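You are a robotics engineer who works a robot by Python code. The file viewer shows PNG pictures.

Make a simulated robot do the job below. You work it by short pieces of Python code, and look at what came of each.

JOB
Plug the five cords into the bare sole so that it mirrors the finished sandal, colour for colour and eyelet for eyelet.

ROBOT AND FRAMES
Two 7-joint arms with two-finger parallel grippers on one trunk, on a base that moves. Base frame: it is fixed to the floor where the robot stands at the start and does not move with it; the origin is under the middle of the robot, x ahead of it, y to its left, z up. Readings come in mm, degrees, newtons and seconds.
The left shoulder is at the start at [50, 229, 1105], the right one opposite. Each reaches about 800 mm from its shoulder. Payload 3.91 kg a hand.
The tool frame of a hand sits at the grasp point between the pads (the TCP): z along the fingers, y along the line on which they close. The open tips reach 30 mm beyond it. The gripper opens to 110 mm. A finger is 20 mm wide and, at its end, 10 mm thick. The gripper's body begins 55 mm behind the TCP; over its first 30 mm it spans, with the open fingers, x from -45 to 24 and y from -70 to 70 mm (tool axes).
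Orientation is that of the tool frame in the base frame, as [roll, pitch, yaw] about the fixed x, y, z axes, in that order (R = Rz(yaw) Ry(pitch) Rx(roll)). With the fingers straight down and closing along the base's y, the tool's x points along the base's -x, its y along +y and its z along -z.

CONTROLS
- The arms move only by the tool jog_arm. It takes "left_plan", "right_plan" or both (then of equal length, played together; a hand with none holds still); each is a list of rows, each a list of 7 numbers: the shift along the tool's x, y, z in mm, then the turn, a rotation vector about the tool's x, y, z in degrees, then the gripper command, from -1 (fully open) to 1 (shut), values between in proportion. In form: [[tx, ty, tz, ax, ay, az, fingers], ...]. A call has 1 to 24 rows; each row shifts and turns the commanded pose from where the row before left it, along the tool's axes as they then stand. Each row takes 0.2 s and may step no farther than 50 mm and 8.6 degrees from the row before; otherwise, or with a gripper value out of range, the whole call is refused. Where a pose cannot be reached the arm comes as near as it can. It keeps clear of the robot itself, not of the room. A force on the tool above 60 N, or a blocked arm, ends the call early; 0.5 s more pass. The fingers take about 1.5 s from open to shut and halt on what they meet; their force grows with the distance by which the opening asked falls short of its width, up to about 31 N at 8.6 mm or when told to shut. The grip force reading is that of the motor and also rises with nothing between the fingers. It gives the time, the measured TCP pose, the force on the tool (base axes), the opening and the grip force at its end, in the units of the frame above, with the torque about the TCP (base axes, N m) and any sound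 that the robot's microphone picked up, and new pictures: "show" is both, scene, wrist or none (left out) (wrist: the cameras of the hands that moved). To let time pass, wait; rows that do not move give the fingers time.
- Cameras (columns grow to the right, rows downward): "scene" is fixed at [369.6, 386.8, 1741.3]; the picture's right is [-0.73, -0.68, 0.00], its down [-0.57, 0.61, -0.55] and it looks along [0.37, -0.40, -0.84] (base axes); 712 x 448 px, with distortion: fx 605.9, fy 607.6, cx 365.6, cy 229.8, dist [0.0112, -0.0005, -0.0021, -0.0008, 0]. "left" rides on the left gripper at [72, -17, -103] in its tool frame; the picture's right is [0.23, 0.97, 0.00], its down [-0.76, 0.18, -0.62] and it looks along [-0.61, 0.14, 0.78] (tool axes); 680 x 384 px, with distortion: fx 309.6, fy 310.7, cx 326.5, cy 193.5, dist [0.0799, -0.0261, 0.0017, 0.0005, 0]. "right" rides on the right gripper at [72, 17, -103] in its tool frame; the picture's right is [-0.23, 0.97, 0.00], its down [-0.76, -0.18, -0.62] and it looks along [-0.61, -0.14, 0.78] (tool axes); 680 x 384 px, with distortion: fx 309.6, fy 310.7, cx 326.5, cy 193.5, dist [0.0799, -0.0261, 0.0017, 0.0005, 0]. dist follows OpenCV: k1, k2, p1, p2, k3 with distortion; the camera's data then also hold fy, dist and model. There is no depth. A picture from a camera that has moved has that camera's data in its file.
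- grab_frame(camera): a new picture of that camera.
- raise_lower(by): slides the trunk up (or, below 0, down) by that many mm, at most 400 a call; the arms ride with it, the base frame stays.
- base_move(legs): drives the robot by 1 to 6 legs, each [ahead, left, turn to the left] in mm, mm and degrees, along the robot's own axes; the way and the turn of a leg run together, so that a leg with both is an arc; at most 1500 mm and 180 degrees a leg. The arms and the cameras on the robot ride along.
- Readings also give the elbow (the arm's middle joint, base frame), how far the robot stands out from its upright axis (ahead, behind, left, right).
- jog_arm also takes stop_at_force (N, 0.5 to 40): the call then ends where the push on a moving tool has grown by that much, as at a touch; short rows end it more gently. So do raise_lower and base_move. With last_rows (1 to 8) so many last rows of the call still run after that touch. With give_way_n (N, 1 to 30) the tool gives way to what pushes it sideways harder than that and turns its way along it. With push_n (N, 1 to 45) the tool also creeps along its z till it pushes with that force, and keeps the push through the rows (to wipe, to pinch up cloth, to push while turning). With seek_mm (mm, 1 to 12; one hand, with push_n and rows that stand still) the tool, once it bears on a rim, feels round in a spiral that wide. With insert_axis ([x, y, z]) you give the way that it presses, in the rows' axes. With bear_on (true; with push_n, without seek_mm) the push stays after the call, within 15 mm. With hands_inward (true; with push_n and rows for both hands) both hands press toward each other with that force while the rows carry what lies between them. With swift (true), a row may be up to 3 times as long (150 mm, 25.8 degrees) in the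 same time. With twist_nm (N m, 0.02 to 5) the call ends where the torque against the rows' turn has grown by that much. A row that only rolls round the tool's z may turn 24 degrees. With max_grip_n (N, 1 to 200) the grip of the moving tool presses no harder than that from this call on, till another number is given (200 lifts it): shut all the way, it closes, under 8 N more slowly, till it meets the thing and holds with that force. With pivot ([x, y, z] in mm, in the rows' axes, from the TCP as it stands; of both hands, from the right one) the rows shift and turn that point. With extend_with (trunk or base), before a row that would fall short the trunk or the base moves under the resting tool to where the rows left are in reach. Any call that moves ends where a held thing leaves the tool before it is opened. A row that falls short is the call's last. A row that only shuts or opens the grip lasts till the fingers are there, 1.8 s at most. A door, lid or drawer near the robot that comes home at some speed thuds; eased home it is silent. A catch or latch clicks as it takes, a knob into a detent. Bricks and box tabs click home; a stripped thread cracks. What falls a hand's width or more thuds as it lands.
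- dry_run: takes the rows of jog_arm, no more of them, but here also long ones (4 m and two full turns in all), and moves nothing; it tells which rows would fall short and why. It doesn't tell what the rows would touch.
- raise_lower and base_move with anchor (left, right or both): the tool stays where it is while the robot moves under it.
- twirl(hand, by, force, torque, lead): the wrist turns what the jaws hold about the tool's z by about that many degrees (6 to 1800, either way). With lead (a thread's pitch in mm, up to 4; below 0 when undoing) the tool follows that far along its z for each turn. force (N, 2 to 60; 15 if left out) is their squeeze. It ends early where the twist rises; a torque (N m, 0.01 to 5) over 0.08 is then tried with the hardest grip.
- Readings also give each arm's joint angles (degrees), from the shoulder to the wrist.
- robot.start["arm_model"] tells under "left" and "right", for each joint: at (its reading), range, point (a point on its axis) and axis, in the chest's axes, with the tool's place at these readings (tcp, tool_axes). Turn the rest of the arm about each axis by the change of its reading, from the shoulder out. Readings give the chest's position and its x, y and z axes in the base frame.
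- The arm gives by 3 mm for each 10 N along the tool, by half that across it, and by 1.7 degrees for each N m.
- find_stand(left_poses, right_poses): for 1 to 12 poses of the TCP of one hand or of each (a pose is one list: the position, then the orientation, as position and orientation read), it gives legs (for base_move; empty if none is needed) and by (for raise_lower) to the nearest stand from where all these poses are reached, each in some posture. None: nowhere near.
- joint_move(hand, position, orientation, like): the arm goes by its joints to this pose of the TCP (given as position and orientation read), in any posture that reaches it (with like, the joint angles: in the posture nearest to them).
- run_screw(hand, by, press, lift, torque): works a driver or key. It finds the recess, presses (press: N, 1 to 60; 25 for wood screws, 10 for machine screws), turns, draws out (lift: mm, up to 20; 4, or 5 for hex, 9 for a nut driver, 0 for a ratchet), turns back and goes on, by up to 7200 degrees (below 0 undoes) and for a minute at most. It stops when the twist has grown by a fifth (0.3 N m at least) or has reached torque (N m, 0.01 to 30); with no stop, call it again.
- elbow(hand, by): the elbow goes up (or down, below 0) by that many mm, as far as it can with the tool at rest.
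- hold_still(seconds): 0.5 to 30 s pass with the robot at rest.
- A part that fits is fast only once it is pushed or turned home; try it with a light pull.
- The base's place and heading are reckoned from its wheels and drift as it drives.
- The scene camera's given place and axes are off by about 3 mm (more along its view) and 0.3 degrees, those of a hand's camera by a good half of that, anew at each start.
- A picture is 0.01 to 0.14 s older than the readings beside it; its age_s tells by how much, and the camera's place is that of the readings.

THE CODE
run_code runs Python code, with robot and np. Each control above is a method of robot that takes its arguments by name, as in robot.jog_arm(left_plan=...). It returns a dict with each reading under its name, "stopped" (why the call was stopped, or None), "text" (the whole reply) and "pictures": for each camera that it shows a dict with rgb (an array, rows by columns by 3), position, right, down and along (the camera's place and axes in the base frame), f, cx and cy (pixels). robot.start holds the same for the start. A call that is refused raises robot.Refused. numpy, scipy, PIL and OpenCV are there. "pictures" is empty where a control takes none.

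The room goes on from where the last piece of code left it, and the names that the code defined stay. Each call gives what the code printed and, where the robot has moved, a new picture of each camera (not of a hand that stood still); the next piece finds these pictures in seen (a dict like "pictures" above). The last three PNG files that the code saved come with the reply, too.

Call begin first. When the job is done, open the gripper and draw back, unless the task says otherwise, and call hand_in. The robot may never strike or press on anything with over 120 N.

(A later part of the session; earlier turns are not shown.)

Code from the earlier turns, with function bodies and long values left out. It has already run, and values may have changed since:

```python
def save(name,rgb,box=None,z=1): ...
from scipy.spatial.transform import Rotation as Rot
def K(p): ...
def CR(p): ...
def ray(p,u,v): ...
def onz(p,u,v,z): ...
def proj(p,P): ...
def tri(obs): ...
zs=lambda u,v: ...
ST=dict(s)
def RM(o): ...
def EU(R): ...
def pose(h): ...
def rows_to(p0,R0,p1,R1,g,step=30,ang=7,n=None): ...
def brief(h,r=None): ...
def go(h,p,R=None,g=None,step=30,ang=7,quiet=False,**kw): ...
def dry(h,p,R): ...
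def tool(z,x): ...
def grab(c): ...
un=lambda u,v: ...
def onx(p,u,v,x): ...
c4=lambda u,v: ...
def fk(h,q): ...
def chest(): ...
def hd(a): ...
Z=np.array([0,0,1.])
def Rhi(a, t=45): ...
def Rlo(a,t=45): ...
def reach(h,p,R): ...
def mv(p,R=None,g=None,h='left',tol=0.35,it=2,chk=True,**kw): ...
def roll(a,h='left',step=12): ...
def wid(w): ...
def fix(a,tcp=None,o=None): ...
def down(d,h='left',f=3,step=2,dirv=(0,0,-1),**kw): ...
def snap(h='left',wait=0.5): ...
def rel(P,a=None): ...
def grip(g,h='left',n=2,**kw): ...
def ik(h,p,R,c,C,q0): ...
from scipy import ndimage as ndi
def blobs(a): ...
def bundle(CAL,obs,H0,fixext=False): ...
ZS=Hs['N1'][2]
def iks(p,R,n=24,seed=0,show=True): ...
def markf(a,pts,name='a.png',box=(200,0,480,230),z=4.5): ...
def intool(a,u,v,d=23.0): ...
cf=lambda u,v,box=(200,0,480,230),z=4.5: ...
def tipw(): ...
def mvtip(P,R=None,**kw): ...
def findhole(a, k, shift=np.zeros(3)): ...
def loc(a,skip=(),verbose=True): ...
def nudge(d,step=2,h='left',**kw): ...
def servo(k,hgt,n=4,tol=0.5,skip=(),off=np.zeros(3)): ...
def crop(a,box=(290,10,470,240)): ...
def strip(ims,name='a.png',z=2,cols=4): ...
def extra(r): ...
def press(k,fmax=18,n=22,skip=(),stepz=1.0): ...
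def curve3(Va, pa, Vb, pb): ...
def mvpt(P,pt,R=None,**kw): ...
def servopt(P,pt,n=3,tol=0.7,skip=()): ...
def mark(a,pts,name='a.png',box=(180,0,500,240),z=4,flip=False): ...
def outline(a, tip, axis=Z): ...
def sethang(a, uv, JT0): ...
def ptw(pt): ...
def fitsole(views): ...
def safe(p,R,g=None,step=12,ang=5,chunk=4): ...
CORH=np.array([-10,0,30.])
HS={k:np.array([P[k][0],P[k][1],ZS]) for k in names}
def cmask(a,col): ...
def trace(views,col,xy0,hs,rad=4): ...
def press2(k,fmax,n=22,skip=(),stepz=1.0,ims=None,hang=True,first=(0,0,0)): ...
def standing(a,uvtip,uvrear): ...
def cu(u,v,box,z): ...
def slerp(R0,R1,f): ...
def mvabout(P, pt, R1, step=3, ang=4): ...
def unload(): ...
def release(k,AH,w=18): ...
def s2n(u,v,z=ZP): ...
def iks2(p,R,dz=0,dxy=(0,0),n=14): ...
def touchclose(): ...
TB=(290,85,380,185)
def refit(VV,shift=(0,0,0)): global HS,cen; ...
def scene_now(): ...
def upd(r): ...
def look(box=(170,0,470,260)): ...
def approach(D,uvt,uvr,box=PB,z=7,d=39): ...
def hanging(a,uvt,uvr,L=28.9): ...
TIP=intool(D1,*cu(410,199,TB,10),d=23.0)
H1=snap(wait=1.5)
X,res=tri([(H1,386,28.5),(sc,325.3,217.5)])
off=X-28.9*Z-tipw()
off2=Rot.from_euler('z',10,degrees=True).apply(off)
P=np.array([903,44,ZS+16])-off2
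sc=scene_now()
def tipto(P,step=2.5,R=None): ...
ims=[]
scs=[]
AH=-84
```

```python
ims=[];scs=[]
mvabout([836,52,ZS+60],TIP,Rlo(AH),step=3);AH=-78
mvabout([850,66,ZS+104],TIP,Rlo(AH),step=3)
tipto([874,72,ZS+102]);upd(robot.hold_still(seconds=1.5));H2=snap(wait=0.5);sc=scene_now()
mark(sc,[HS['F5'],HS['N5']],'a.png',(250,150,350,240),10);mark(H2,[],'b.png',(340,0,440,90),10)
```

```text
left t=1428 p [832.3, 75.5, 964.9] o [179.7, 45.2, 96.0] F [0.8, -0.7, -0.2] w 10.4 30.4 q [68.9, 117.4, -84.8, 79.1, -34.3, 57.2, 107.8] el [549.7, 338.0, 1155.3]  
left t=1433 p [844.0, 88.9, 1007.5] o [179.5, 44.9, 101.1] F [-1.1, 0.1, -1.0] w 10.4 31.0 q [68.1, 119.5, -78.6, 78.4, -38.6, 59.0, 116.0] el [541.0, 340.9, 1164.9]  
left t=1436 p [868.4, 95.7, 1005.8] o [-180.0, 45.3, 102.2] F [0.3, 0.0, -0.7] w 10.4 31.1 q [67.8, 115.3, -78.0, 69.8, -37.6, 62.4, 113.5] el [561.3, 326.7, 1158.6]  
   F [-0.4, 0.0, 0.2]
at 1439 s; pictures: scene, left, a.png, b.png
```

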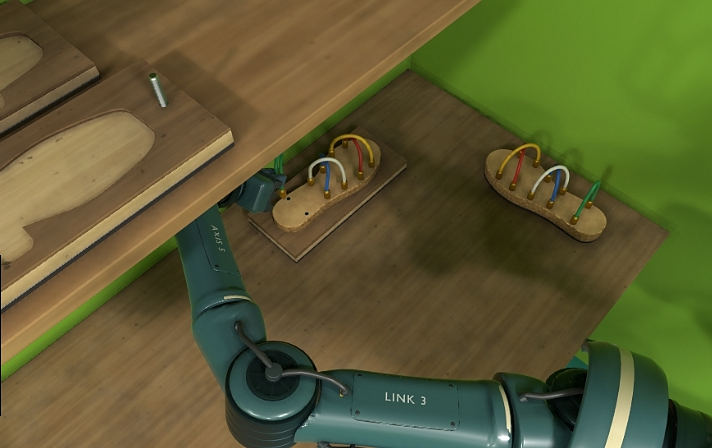

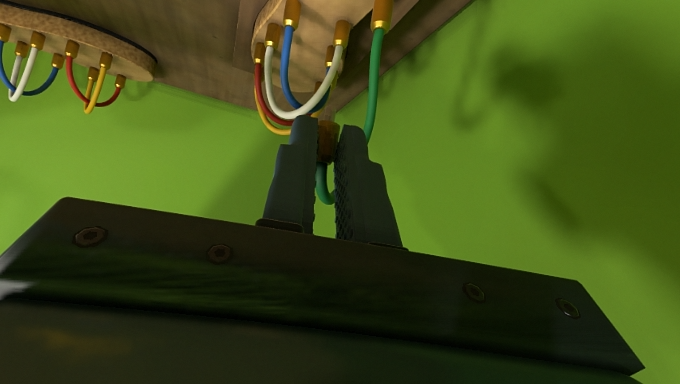

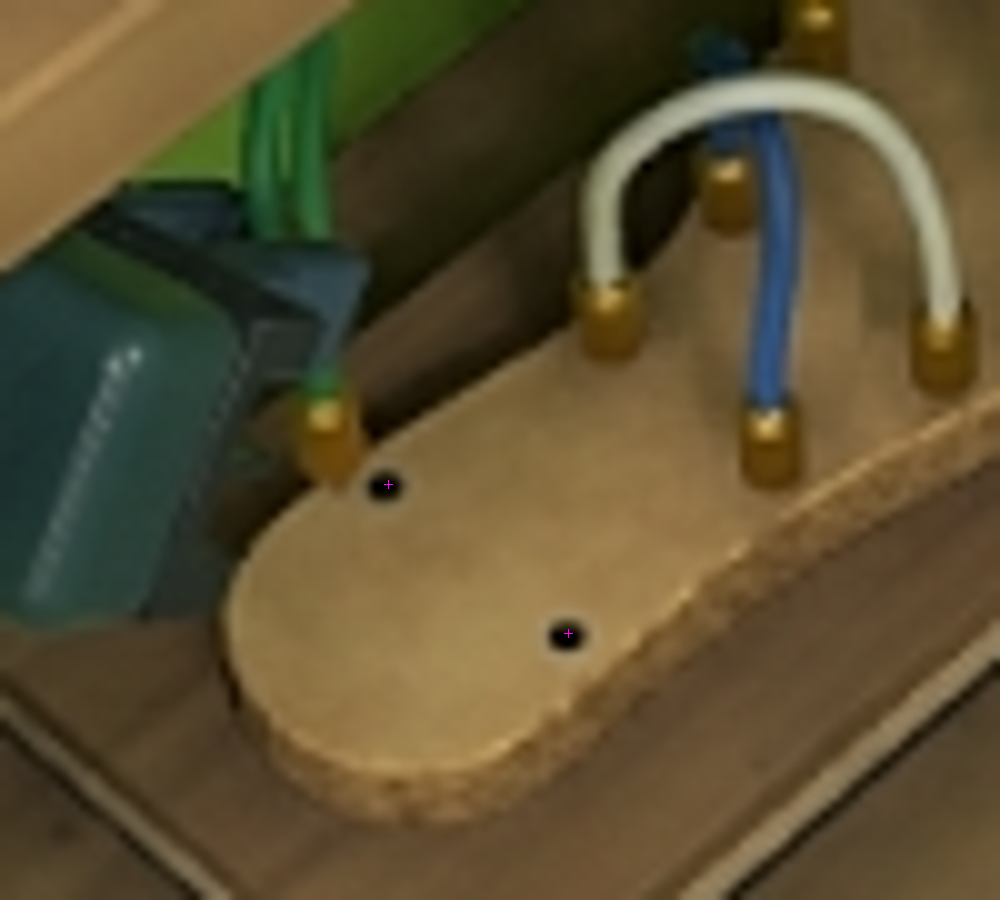

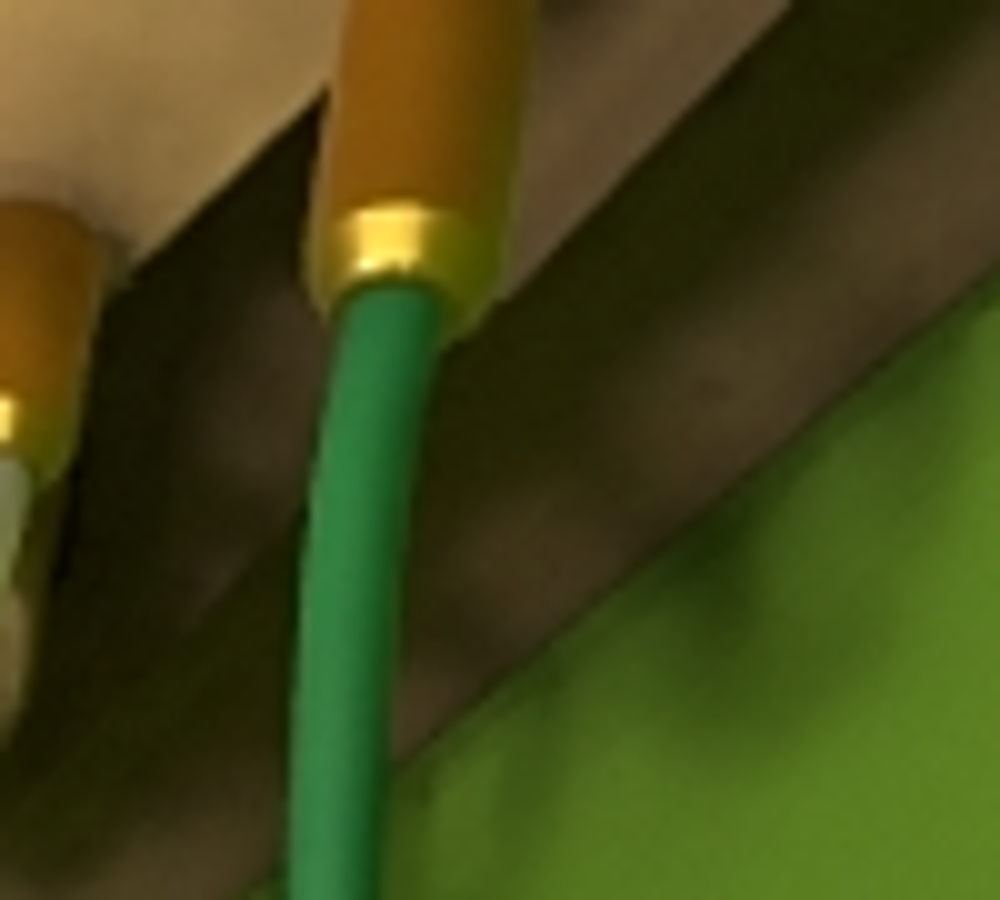

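```python
ims=[];scs=[]
tipto([876,71,ZS+86]);tipto([860,68,ZS+81]);tipto([847,62,ZS+68]);tipto([842,56,ZS+50]);AH=-84;tipto([844,47,ZS+32]);a=tipto([850,41,ZS+16])
save('a.png',np.vstack([np.hstack(ims[:3]),np.hstack(ims[3:])]),z=1.9);save('b.png',np.hstack(scs[:3]),z=4)
```

```text
left t=1441 p [871.8, 92.1, 988.1] o [-179.5, 44.8, 102.4] F [0.1, -0.4, -0.3] w 10.4 31.0 q [68.1, 114.1, -80.6, 68.9, -36.5, 61.1, 111.9] el [562.9, 321.7, 1155.9]  
   F [0.4, 0.3, -0.8]
left t=1443 p [855.3, 91.6, 987.8] o [179.9, 44.6, 102.0] F [0.0, 0.2, -0.7] w 10.4 30.7 q [67.8, 117.2, -81.6, 75.1, -36.6, 57.8, 113.1] el [553.4, 333.9, 1163.6]  
   F [0.1, 0.3, -0.5]
left t=1446 p [840.3, 81.6, 970.7] o [179.6, 45.0, 101.7] F [0.3, 0.7, -0.5] w 10.4 30.6 q [68.4, 118.8, -84.8, 80.5, -35.8, 52.8, 112.8] el [545.2, 339.7, 1161.5]  
   F [1.3, 0.6, -0.2]
left t=1449 p [837.5, 79.8, 952.5] o [-179.9, 45.2, 102.2] F [0.3, -0.6, -0.1] w 10.4 31.1 q [69.1, 118.5, -87.2, 81.3, -34.7, 51.2, 111.7] el [545.8, 339.2, 1153.5]  
   F [0.1, -0.6, -0.7]
left t=1451 p [841.3, 69.5, 938.1] o [-179.8, 44.9, 95.9] F [0.6, -0.7, 0.0] w 10.4 31.0 q [70.7, 113.8, -89.5, 75.4, -33.0, 56.0, 104.8] el [563.0, 322.4, 1143.5]  
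   F [0.2, 0.5, -0.2]
left t=1454 p [847.8, 63.5, 920.2] o [-179.8, 44.9, 95.9] F [-0.3, 0.4, 0.5] w 10.4 30.7 q [71.4, 111.4, -92.6, 73.2, -31.2, 54.5, 102.3] el [572.1, 316.4, 1136.4]  
   F [-0.1, 0.2, 0.5]
at 1455 s; pictures: scene, left, a.png, b.png
```

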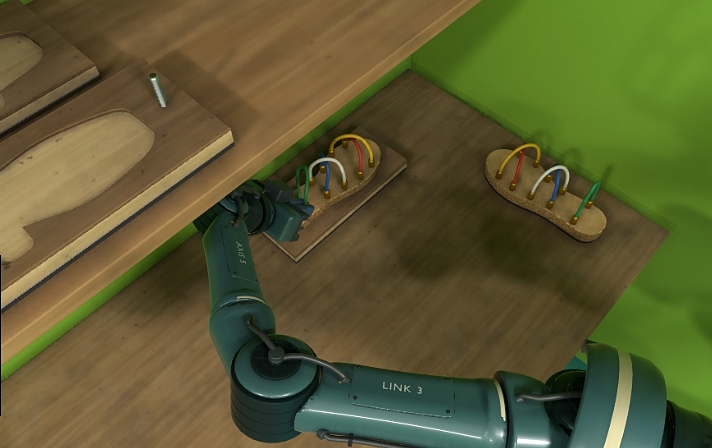

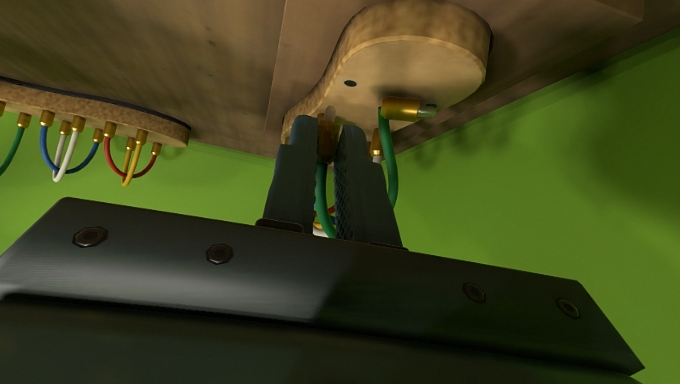

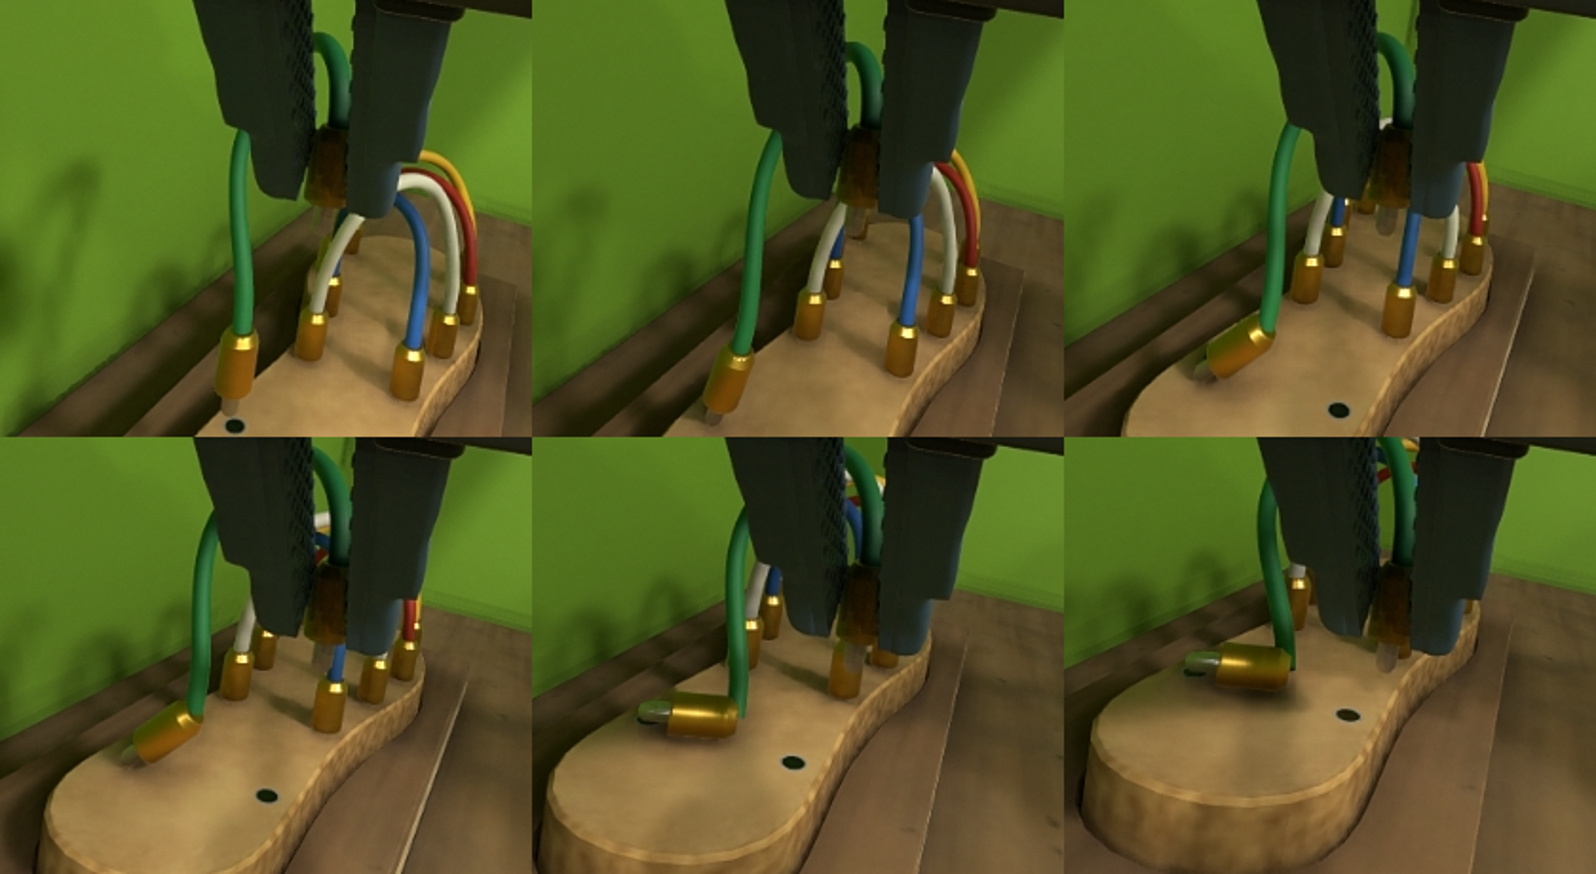

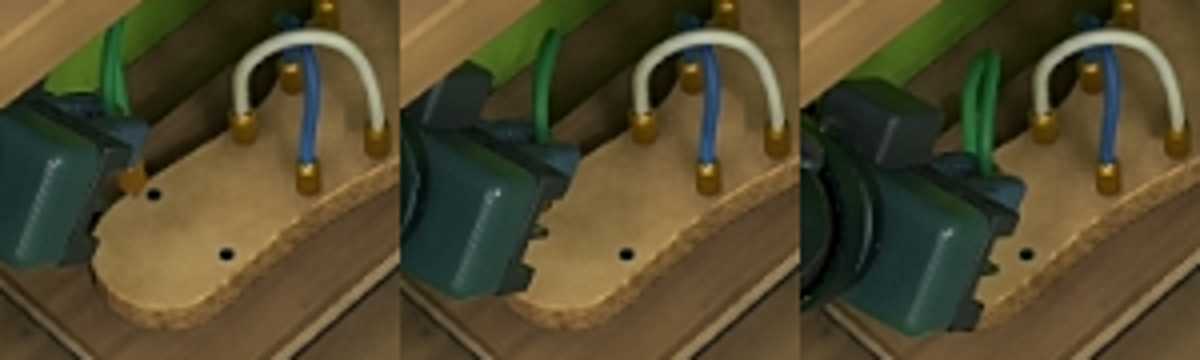

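```python
b=loc(a,['F5']);print(onz(b,383,108,ZS+6),onz(b,437,111,ZS+6))
tipto(HS['N5']+[-2,0,8])
b=servo('N5',3,skip=['F5'])
markf(b,[b['tcp']+b['R']@TIP,HS['N5'],HS['N4'],HS['F4']],'a.png',(295,70,445,170),7)
```

```text
loc ['N5'] d [-1.62  0.22 -1.35  0.01  0.01 -0.  ] res 0.1
[879.28  33.57 870.51] [903.54  46.43 870.51]
left t=1456 p [851.6, 62.3, 911.3] o [179.9, 45.2, 96.1] F [-0.4, 0.0, -0.3] w 10.4 31.0 q [72.0, 110.3, -94.4, 71.9, -29.9, 53.3, 101.0] el [573.7, 314.0, 1132.7]  
   F [0.7, 0.1, -0.3]
loc ['N5'] d [-0.96 -0.15 -0.08 -0.    0.01 -0.  ] res 0.1
err [ 4.04 -1.29 -4.51] F [-0.3, 0.0, -0.2]
loc ['N5'] d [-1.91 -0.54  0.65 -0.01  0.01 -0.  ] res 0.1
err [ 0.78  0.7  -0.25] F [0.3, 0.8, 0.1]
loc ['N5'] d [-1.24 -0.45  0.56 -0.01  0.01 -0.  ] res 0.1
err [ 0.01  0.31 -0.06] F [0.0, -0.2, -0.6]
at 1460 s; pictures: scene, left, a.png
```

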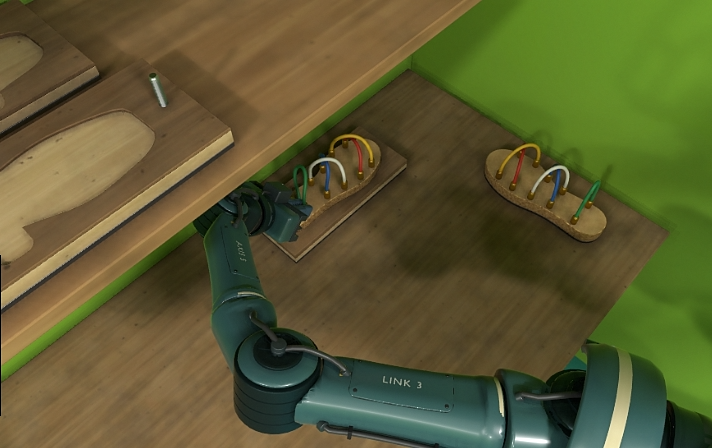

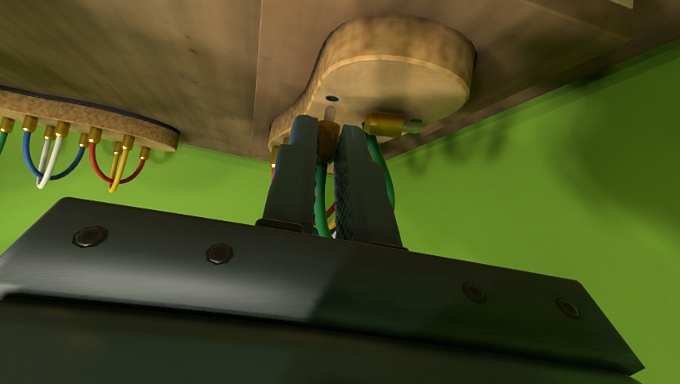

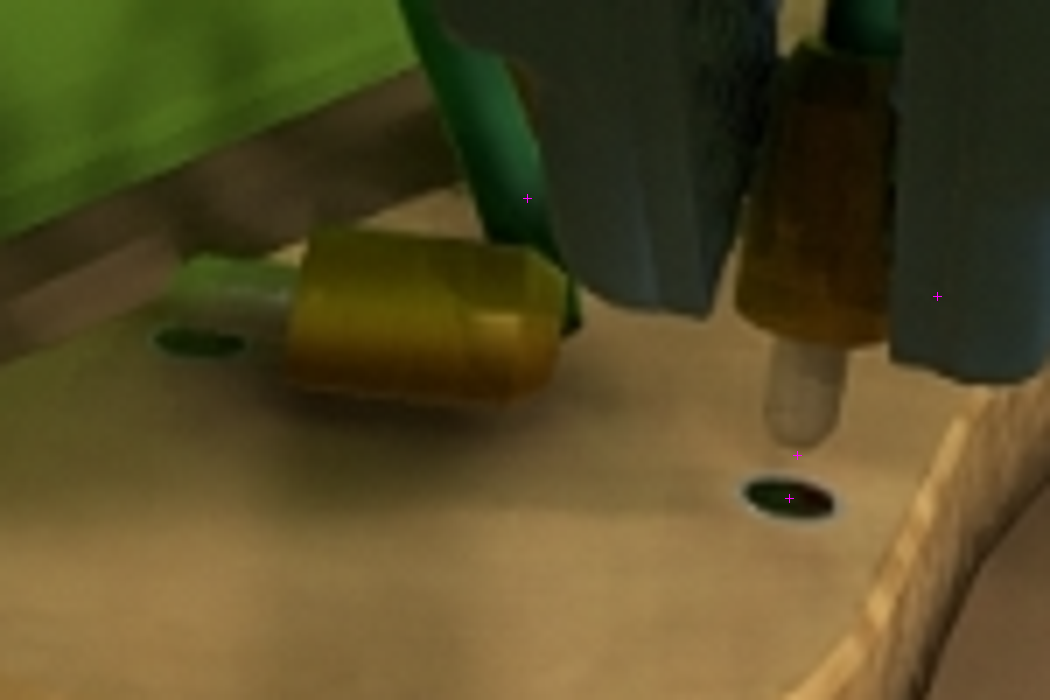

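```python
b,ims,sn=press2('N5',4,n=10,hang=False,skip=['F5'],first=(0.2,0.2,0));print(sn)
strip(ims[-8:],'a.png');markf(snap(wait=0),[],'b.png',(295,70,365,150),12)
```

```text
no holes
0 [ 2.93 -0.76  2.2 ] [-0.5, 0.0, 0.1] 10.4 []
no holes
1 [2.63 0.64 0.7 ] [0.3, -0.4, 0.1] 10.4 []
no holes
2 [ 3.73 -0.46 -1.6 ] [0.5, 0.2, 0.2] 10.4 []
no holes
3 [ 2.23  0.64 -2.7 ] [0.5, 0.3, -0.4] 10.4 []
no holes
4 [ 2.34 -0.62 -2.86] [0.0, -1.5, 1.3] 10.4 []
no holes
5 [ 2.19 -0.79 -3.02] [-0.4, -0.2, 2.9] 10.4 []
no holes
6 [ 1.82 -0.66 -3.88] [-1.9, -1.9, 3.7] 10.4 []
False
at 1468 s; pictures: scene, left, a.png, b.png
```

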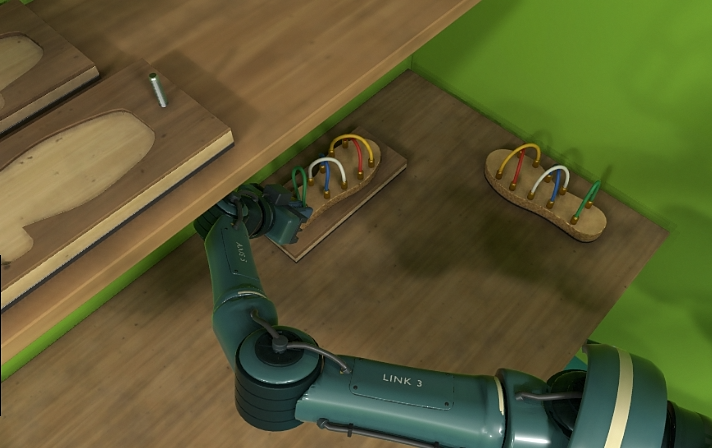

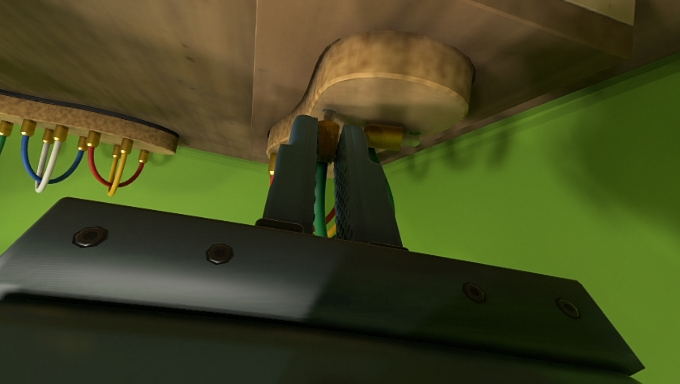

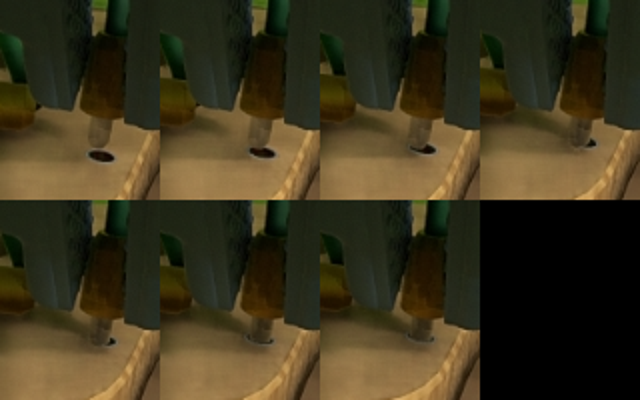

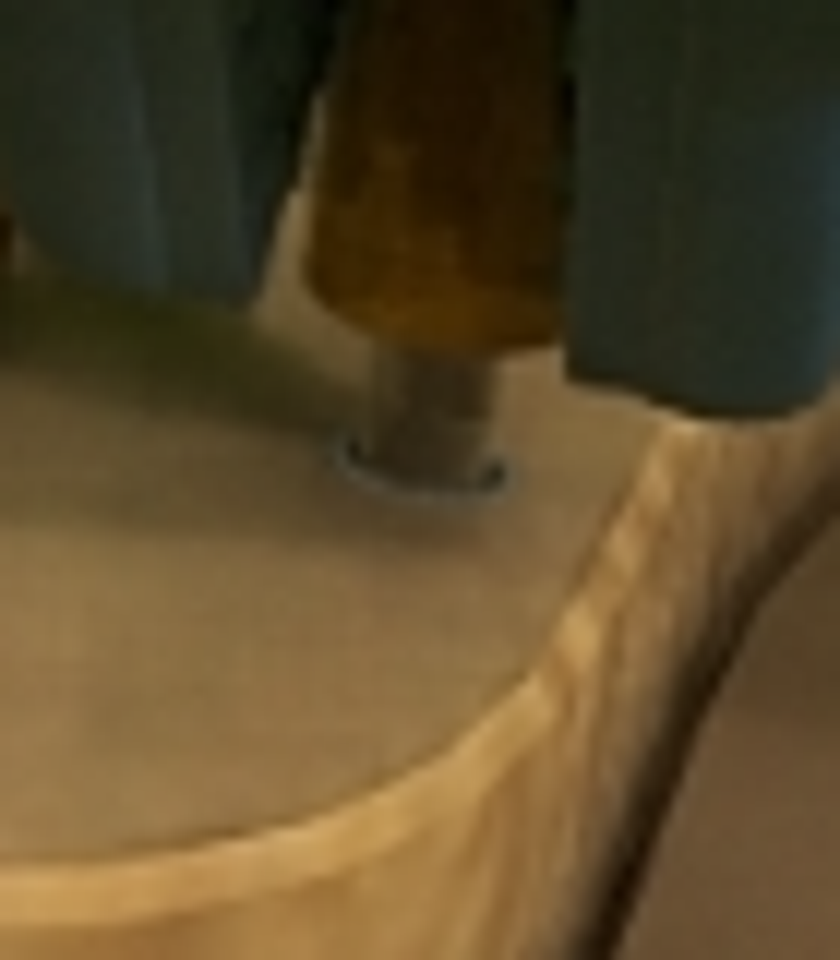

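```python
b,ims,sn=press2('N5',20,n=20,hang=False,skip=['F5'],first=(-0.3,-0.3,0));print(sn)
strip(ims[-4:],'b.png')
if sn:
    release('N5',AH,w=16);nudge(-15*hd(AH)+20*Z,step=5);grip(wid(70),n=3)
    V1=snap(wait=0.6);b1=loc(V1,['F5']);BX1=(280,40,460,240);markf(b1,[HS['N5'],HS['F5'],HS['N4'],HS['F4']],'a.png',BX1,5)
```

```text
no holes
0 [ 1.73 -0.68 -4.22] [-0.5, -0.4, 3.9] 10.4 []
no holes
1 [ 1.6  -0.67 -5.6 ] [1.0, -1.0, 5.2] 10.4 []
no holes
2 [ 1.5  -0.67 -5.7 ] [1.5, -0.5, 5.5] 10.4 []
no holes
3 [ 3.3  -0.45 -4.86] [-0.1, 0.3, 6.9] 10.4 []
no holes
4 [ 3.29 -0.38 -4.9 ] [-0.5, 0.3, 7.3] 10.4 []
no holes
5 [ 3.33 -0.43 -5.32] [-1.1, -0.7, 8.9] 10.4 []
no holes
6 [ 2.25 -0.93 -6.39] [-1.1, -0.9, 9.5] 10.4 []
no holes
7 [ 2.25 -0.93 -6.59] [-1.2, -2.1, 10.5] 10.4 []
no holes
8 [ 1.86  0.28 -7.09] [-0.1, -1.9, 12.9] 10.4 []
no holes
9 [ 1.9   0.14 -7.31] [-2.0, -1.4, 13.4] 10.4 []
no holes
10 [ 2.07  1.05 -8.01] [-1.2, -1.1, 14.2] 10.4 []
no holes
11 [ 2.47  0.61 -9.95] [-1.1, -2.5, 11.9] 10.4 []
   >>> heard: snap
no holes
12 [  1.87   0.91 -11.35] [-0.4, -2.8, 11.8] 10.4 ['heard: snap']
True
unloaded [ 0.3 -3.1  4.1]
left t=1487 p [856.4, 62.5, 892.2] o [179.7, 45.7, 96.2] F [0.2, 0.1, 0.0] w 15.5 0.1 q [72.8, 108.4, -98.4, 69.5, -26.1, 52.2, 97.0] el [580.3, 304.2, 1129.3]  
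left t=1494 p [850.0, 115.2, 926.6] o [179.6, 44.9, 96.0] F [-0.7, 0.1, 0.1] w 70.3 0.0 q [70.3, 115.0, -94.1, 69.6, -26.7, 58.9, 95.9] el [558.8, 330.3, 1144.1]  
no holes
at 1494 s; pictures: scene, left, b.png, a.png
```

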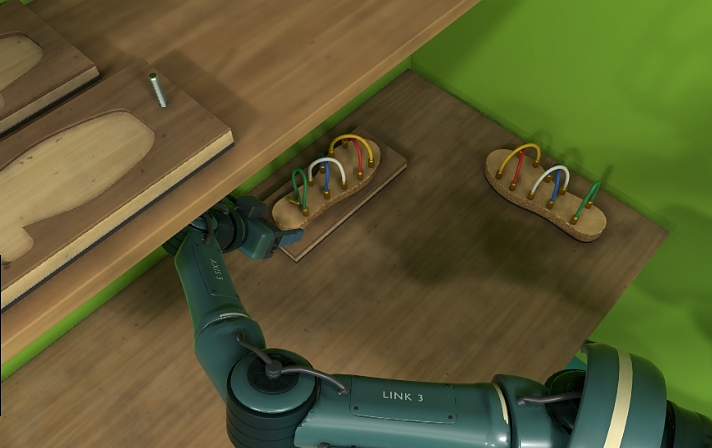

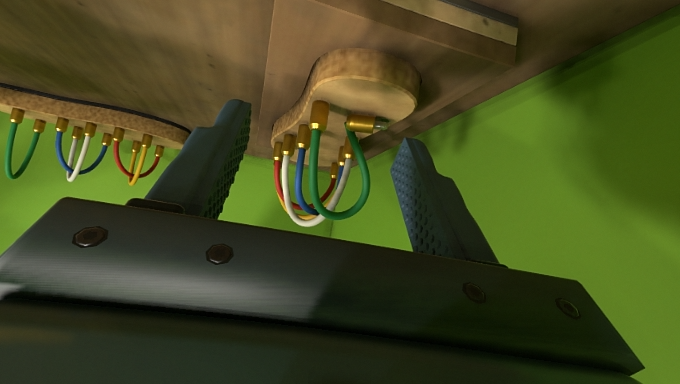

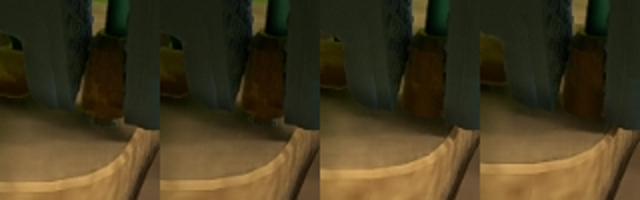

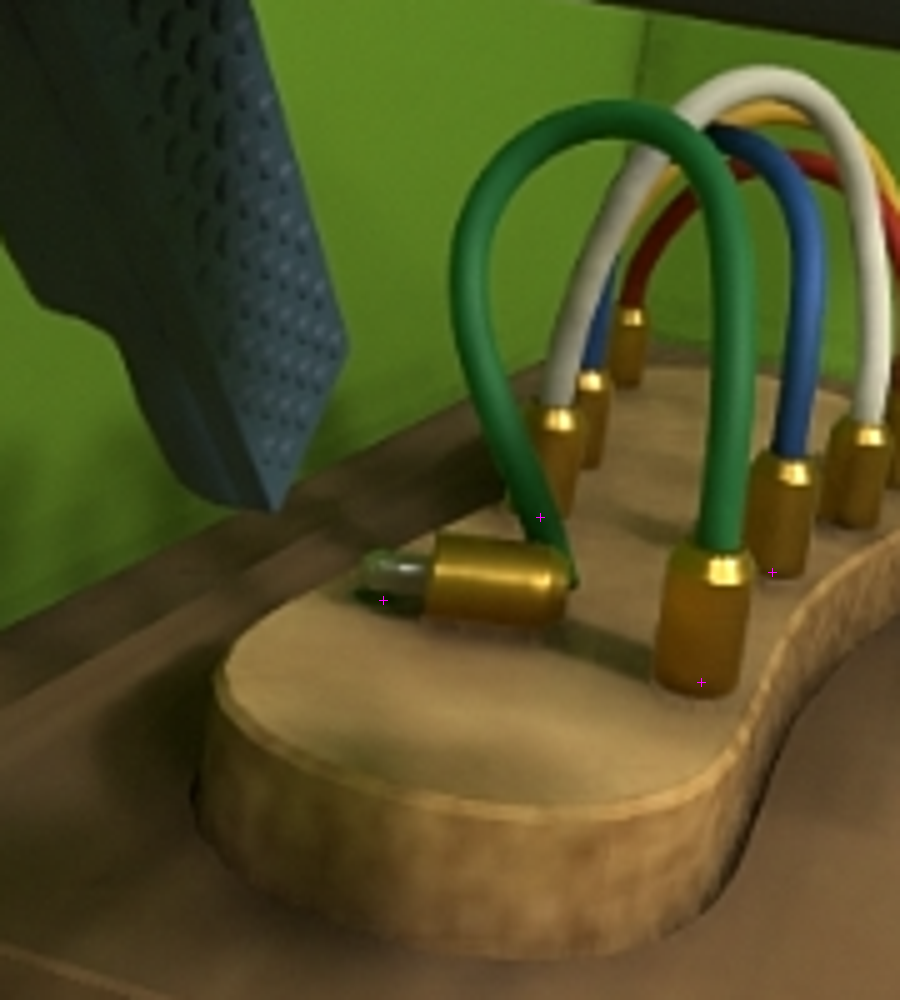

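```python
safe([805,120,1000],Rlo(-74),g=wid(40))
roll(180)
safe([825,70,995],Rhi(-35))
safe([858,36,985],Rhi(0,38))
V2=snap(wait=0.7);b2=loc(V2,['F5']);BX=(250,40,410,200);mark(b2,[HS['N5'],HS['F5'],HS['N4'],HS['F4']],'a.png',BX,6)
```

```text
left t=1497 p [806.8, 119.2, 998.9] o [180.0, 45.0, 105.8] F [-0.1, -0.5, 0.0] w 40.0 0.0 q [63.5, 130.1, -82.4, 90.3, -31.4, 50.9, 114.1] el [502.8, 367.6, 1195.0]  
left t=1500 p [805.8, 120.2, 998.8] o [-179.8, -45.1, -74.2] F [-0.7, 0.7, 0.1] w 40.0 0.0 q [99.4, 128.0, -86.4, 90.3, -63.8, 68.6, -47.3] el [501.7, 379.9, 1076.0]  
left t=1503 p [824.7, 68.9, 994.9] o [179.4, -44.9, -34.7] F [-0.8, -0.1, 0.0] w 40.0 0.1 q [81.6, 125.3, -81.8, 108.4, -100.7, 47.1, 23.2] el [517.4, 370.9, 1128.4]  
left t=1505 p [858.8, 36.1, 984.0] o [-179.7, -37.9, 0.0] F [0.0, 0.5, -0.5] w 40.0 0.0 q [73.5, 106.0, -72.7, 99.8, -120.1, 74.6, 67.6] el [586.6, 292.4, 1131.8]  
no holes
at 1506 s; pictures: scene, left, a.png
```

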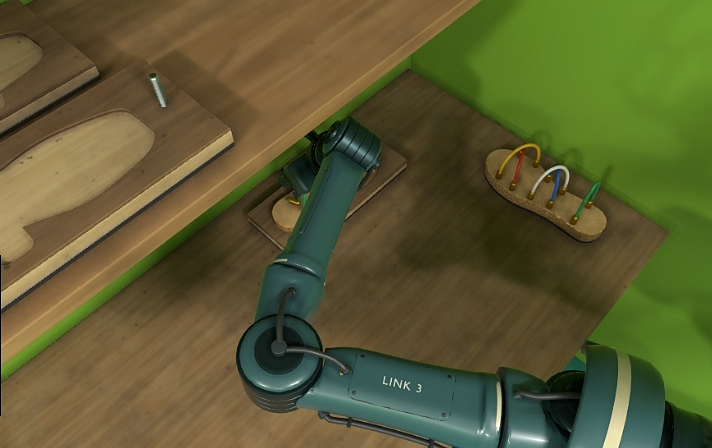

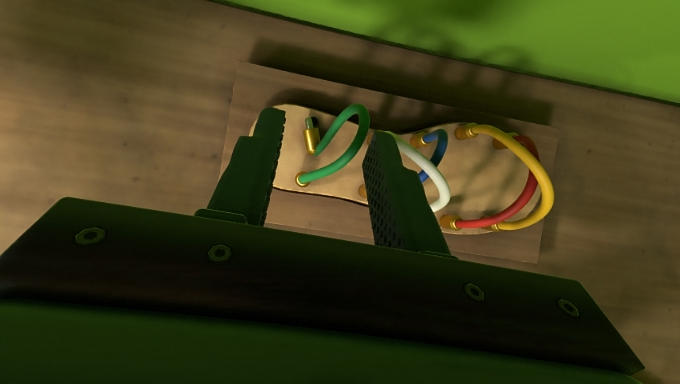

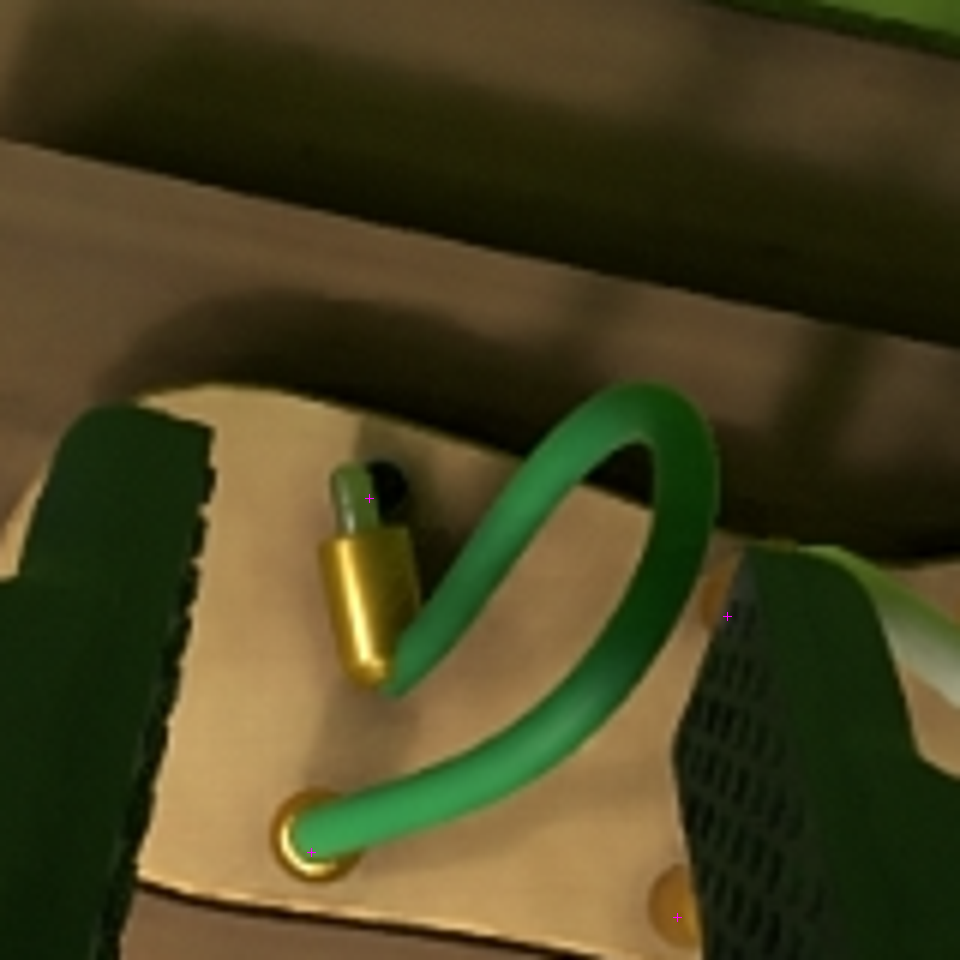

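```python
def shiftcam(a,k,uv):
    # correct the camera's place so that eyelet k falls on its seen pixel
    d=HS[k]-onz(a,*uv,ZS);b=dict(a);b['position']=a['position']+d;b['tcp']=a['tcp']+d;print('shift',d);return b
b2=shiftcam(V2,'F5',cu(379,487,BX,6))
tp=onz(b2,*cu(348,463,BX,6),ZS+6);re=onz(b2,*cu(386,686,BX,6),ZS+6);print(tp,re,np.linalg.norm(tp-re),np.degrees(np.arctan2(*(tp-re)[[1,0]])))
Dm=cmask(b1,'green');GT=[]
for uv in [(420,660),(470,570),(530,480),(590,425),(645,405),(685,450),(683,540),(645,640),(580,725),(490,785),(400,812)]:
    o,d=ray(b2,*cu(*uv,BX,6));hs=np.arange(5,95,0.5);P=o+np.outer((ZS+hs-o[2])/d[2],d)
    sc_=ndi.map_coordinates(Dm,(proj(b1,P)[:,::-1]*3+1).T,order=1,mode='nearest')
    pk=[i for i in range(1,len(hs)-1) if sc_[i]>2 and sc_[i]>=sc_[max(0,i-8):i+9].max()]
    print(uv,[(P[i]-ZS*Z).round().tolist() for i in pk])
```

```text
shift [-1.61  0.99  0.  ]
[905.07  43.49 870.51] [878.44  33.61 870.51] 28.407818866223632 20.35194045567787
(420, 660) [[873.0, 36.0, 72.0]]
(470, 570) [[892.0, 27.0, 22.0], [882.0, 33.0, 74.0]]
(530, 480) [[902.0, 24.0, 32.0], [893.0, 28.0, 68.0]]
(590, 425) [[907.0, 19.0, 40.0], [901.0, 23.0, 62.0]]
(645, 405) [[909.0, 14.0, 44.0], [906.0, 17.0, 56.0]]
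(685, 450) [[909.0, 6.0, 30.0], [899.0, 14.0, 66.0]]
(683, 540) [[902.0, 1.0, 16.0], [889.0, 14.0, 72.0]]
(645, 640) [[880.0, 15.0, 71.0]]
(580, 725) [[871.0, 19.0, 65.0]]
(490, 785) [[865.0, 24.0, 50.0]]
(400, 812) [[861.0, 31.0, 33.0]]
at 1506 s; pictures: none, as the robot has not moved
```

```python
AP=-12;DO=np.array([1.4,-1.6,0]);Jp=re*[1,1,0]+DO;ims=[];BL=(200,0,520,240)
lf=hd(AP+90);C=Jp+11*hd(AP)
mvabout(C+(ZS+86)*Z+10*hd(AP)-5*lf,CORH,Rhi(AP),step=4);grip(wid(48),n=2);look(BL)
mvabout(C+(ZS+45)*Z+6*hd(AP)-3*lf,CORH,Rhi(AP),step=3);look(BL)
mvabout(C+(ZS+22)*Z+2*hd(AP)+1*lf,CORH,Rhi(AP),step=3);a=look(BL)
save('a.png',np.hstack(ims),z=1.6)
```

```text
left t=1508 p [885.1, 26.6, 980.2] o [-179.6, -45.1, -12.2] F [-0.1, 0.1, -0.4] w 40.0 0.2 q [72.5, 107.8, -76.4, 98.0, -122.8, 58.2, 59.1] el [585.1, 301.3, 1134.8]  
left t=1509 p [885.0, 26.6, 980.2] o [-179.6, -45.1, -12.2] F [-0.6, 0.3, 0.0] w 48.2 0.1 q [72.5, 107.9, -76.4, 98.0, -122.9, 58.2, 59.1] el [585.1, 301.3, 1134.8]  
  F [0.2, -0.2, 0.8] 48.2
left t=1513 p [880.6, 27.6, 937.2] o [179.8, -44.8, -12.0] F [-0.4, 0.8, 0.7] w 48.2 0.1 q [70.0, 107.6, -82.2, 98.6, -126.8, 51.8, 65.9] el [586.6, 297.6, 1133.4]  
  F [0.2, 0.3, 0.2] 48.2
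left t=1515 p [879.6, 35.1, 915.7] o [179.8, -44.8, -12.0] F [-0.3, -0.9, -0.1] w 48.2 0.1 q [68.8, 107.8, -85.5, 98.7, -129.3, 48.3, 69.4] el [582.0, 299.2, 1130.9]  
  F [0.5, -0.7, -1.3] 48.2
at 1516 s; pictures: scene, left, a.png
```

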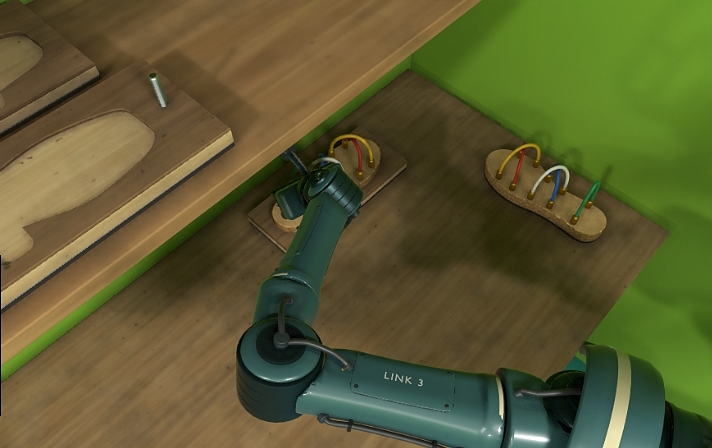

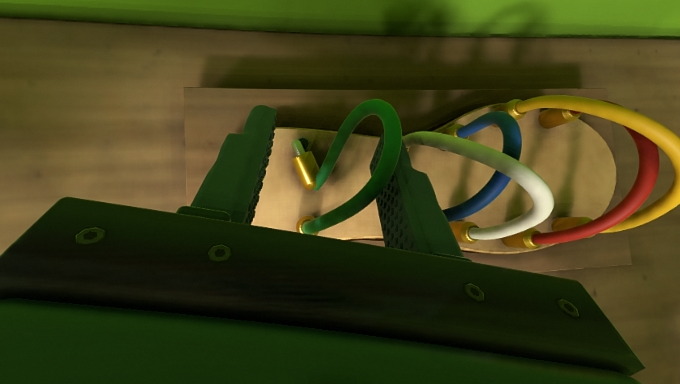

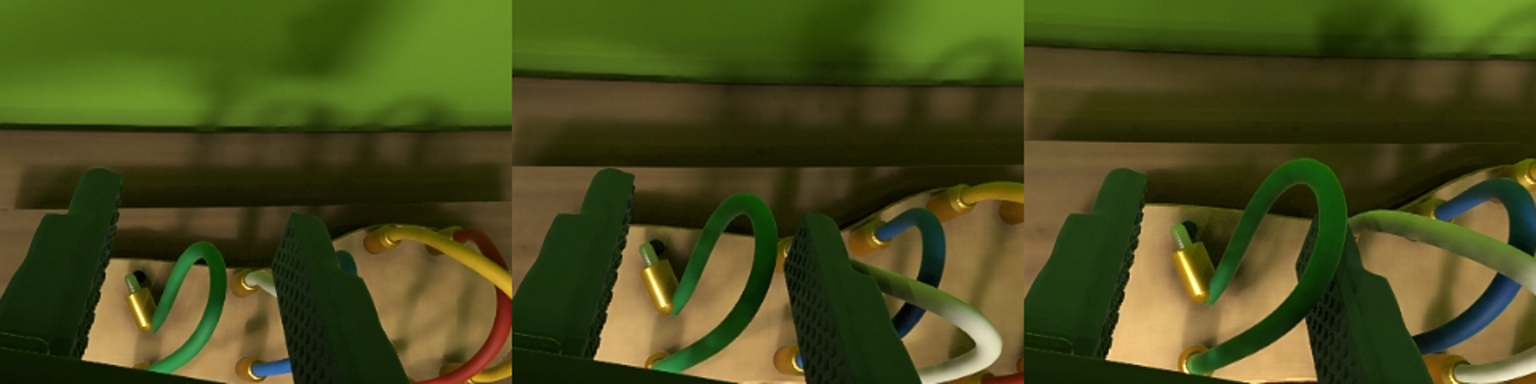

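```python
ims=[];BL=(240,40,440,240)
mvabout(C+(ZS+3)*Z+2*lf+1*hd(AP),CORH,Rhi(AP),step=2.5);look(BL)
for w in (34,24,16):
    grip(wid(w),n=3);a=look(BL)
save('a.png',np.hstack(ims),z=2.0)
print(a['tcp'][2]-ZS)
mark(a,[a['tcp']*[1,1,0]+39*hd(AP)+(ZS+6)*Z,a['tcp']*[1,1,0]+10.1*hd(AP)+(ZS+6)*Z],'b.png',(290,85,380,205),8)
```

```text
left t=1518 p [878.9, 34.0, 894.8] o [-180.0, -45.3, -11.9] F [0.1, 0.4, -0.4] w 48.2 0.1 q [67.8, 106.6, -88.4, 98.2, -133.2, 45.9, 74.0] el [587.5, 293.0, 1129.5]  
  F [0.5, 0.3, -0.3] 48.2
left t=1519 p [878.6, 33.8, 895.0] o [-180.0, -45.3, -11.9] F [0.0, 0.0, 0.1] w 33.7 0.1 q [67.8, 106.6, -88.3, 98.3, -133.1, 46.0, 73.9] el [587.2, 292.2, 1133.4]  
  F [-0.5, -0.4, -0.3] 33.7
left t=1521 p [878.6, 33.7, 895.0] o [-180.0, -45.3, -11.9] F [0.5, -1.0, -0.9] w 24.5 0.1 q [67.8, 106.6, -88.3, 98.3, -133.1, 46.0, 73.9] el [583.2, 292.1, 1132.0]  
  F [0.5, 0.7, 0.3] 24.5
left t=1522 p [878.6, 33.7, 895.0] o [-180.0, -45.3, -11.9] F [-0.9, -0.2, 0.3] w 16.0 0.0 q [67.8, 106.6, -88.3, 98.3, -133.1, 46.0, 73.9] el [583.2, 292.1, 1132.0]  
  F [0.6, -0.1, -0.3] 16.0
30.493521884060897
at 1523 s; pictures: scene, left, a.png, b.png
```

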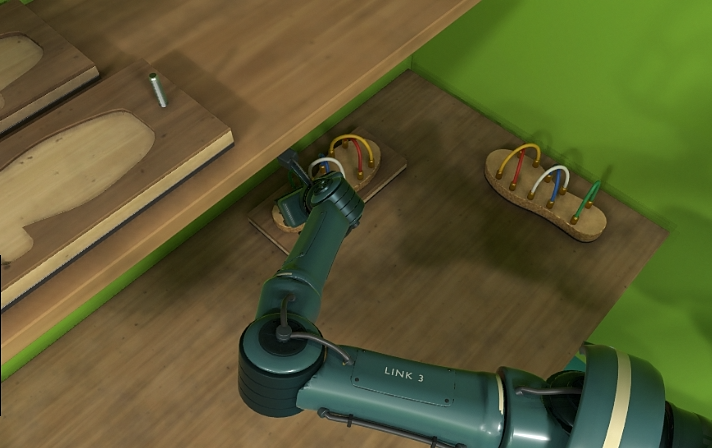

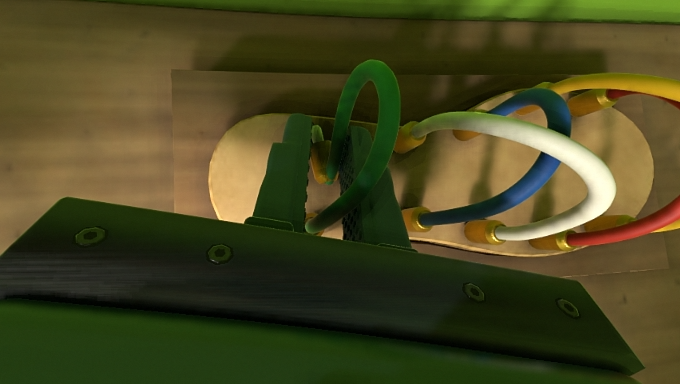

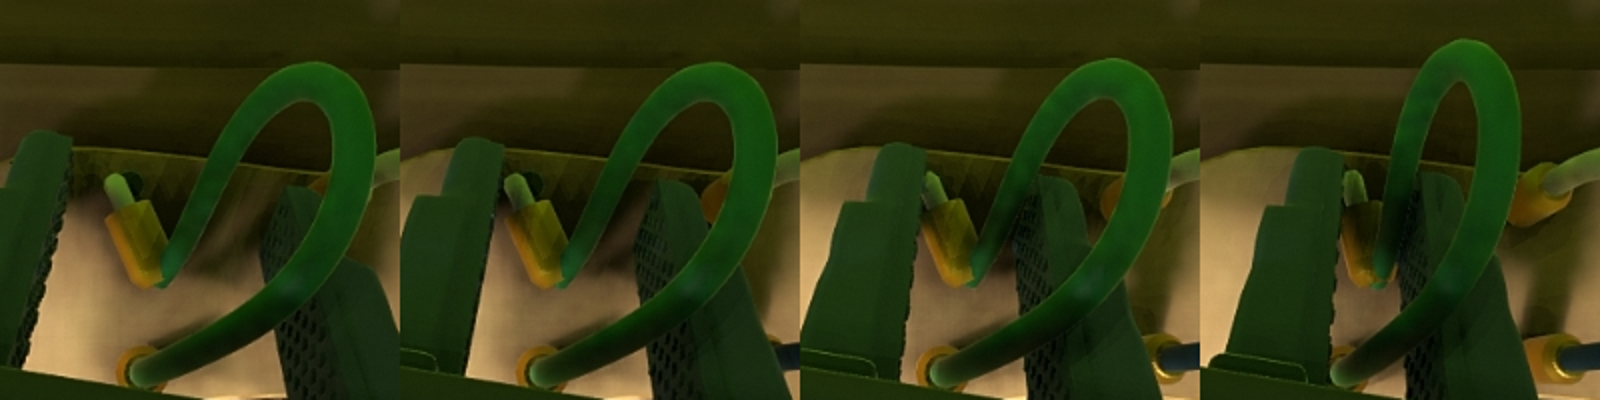

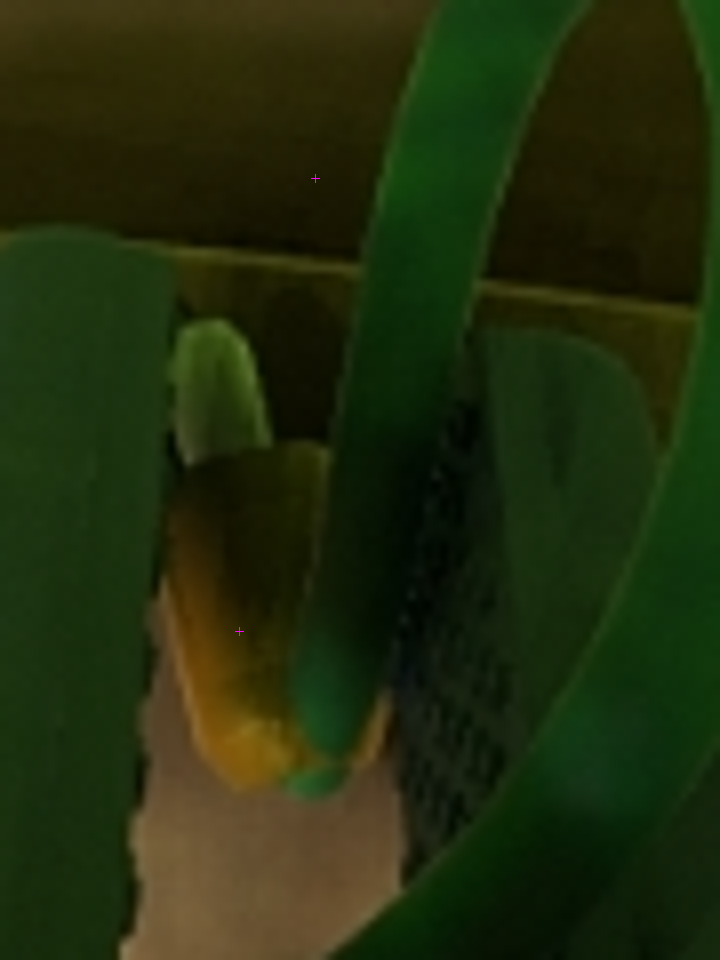

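```python
ims=[]
nudge(-2*hd(AP)-0.5*Z)
grip(wid(10),n=4);look(BL)
grip(wid(16),n=3);look(BL)
nudge(-7*hd(AP)-0.6*Z,step=1.5);a=look(BL)
save('a.png',np.hstack(ims),z=2.4)
print(a['tcp'][2]-ZS)
mark(a,[a['tcp']*[1,1,0]+39*hd(AP)+(ZS+6)*Z,a['tcp']*[1,1,0]+10.1*hd(AP)+(ZS+6)*Z],'b.png',TB,10)
```

```text
left t=1524 p [877.0, 34.2, 895.2] o [179.9, -45.3, -11.9] F [-0.2, 0.8, 0.3] w 11.6 4.1 q [72.1, 106.8, -92.0, 98.9, -134.2, 46.7, 73.7] el [585.6, 296.4, 1129.2]  
  F [0.8, 0.1, 0.2] 11.6
left t=1526 p [875.7, 34.0, 893.5] o [179.9, -45.3, -11.9] F [-1.2, 0.2, -0.3] w 15.7 0.1 q [72.0, 106.7, -92.1, 98.8, -134.3, 46.5, 73.9] el [586.5, 298.7, 1130.9]  
  F [-0.4, -0.4, 0.2] 15.7
  F [0.2, 0.3, 0.1] 15.7
27.193521884060942
at 1529 s; pictures: scene, left, a.png, b.png
```

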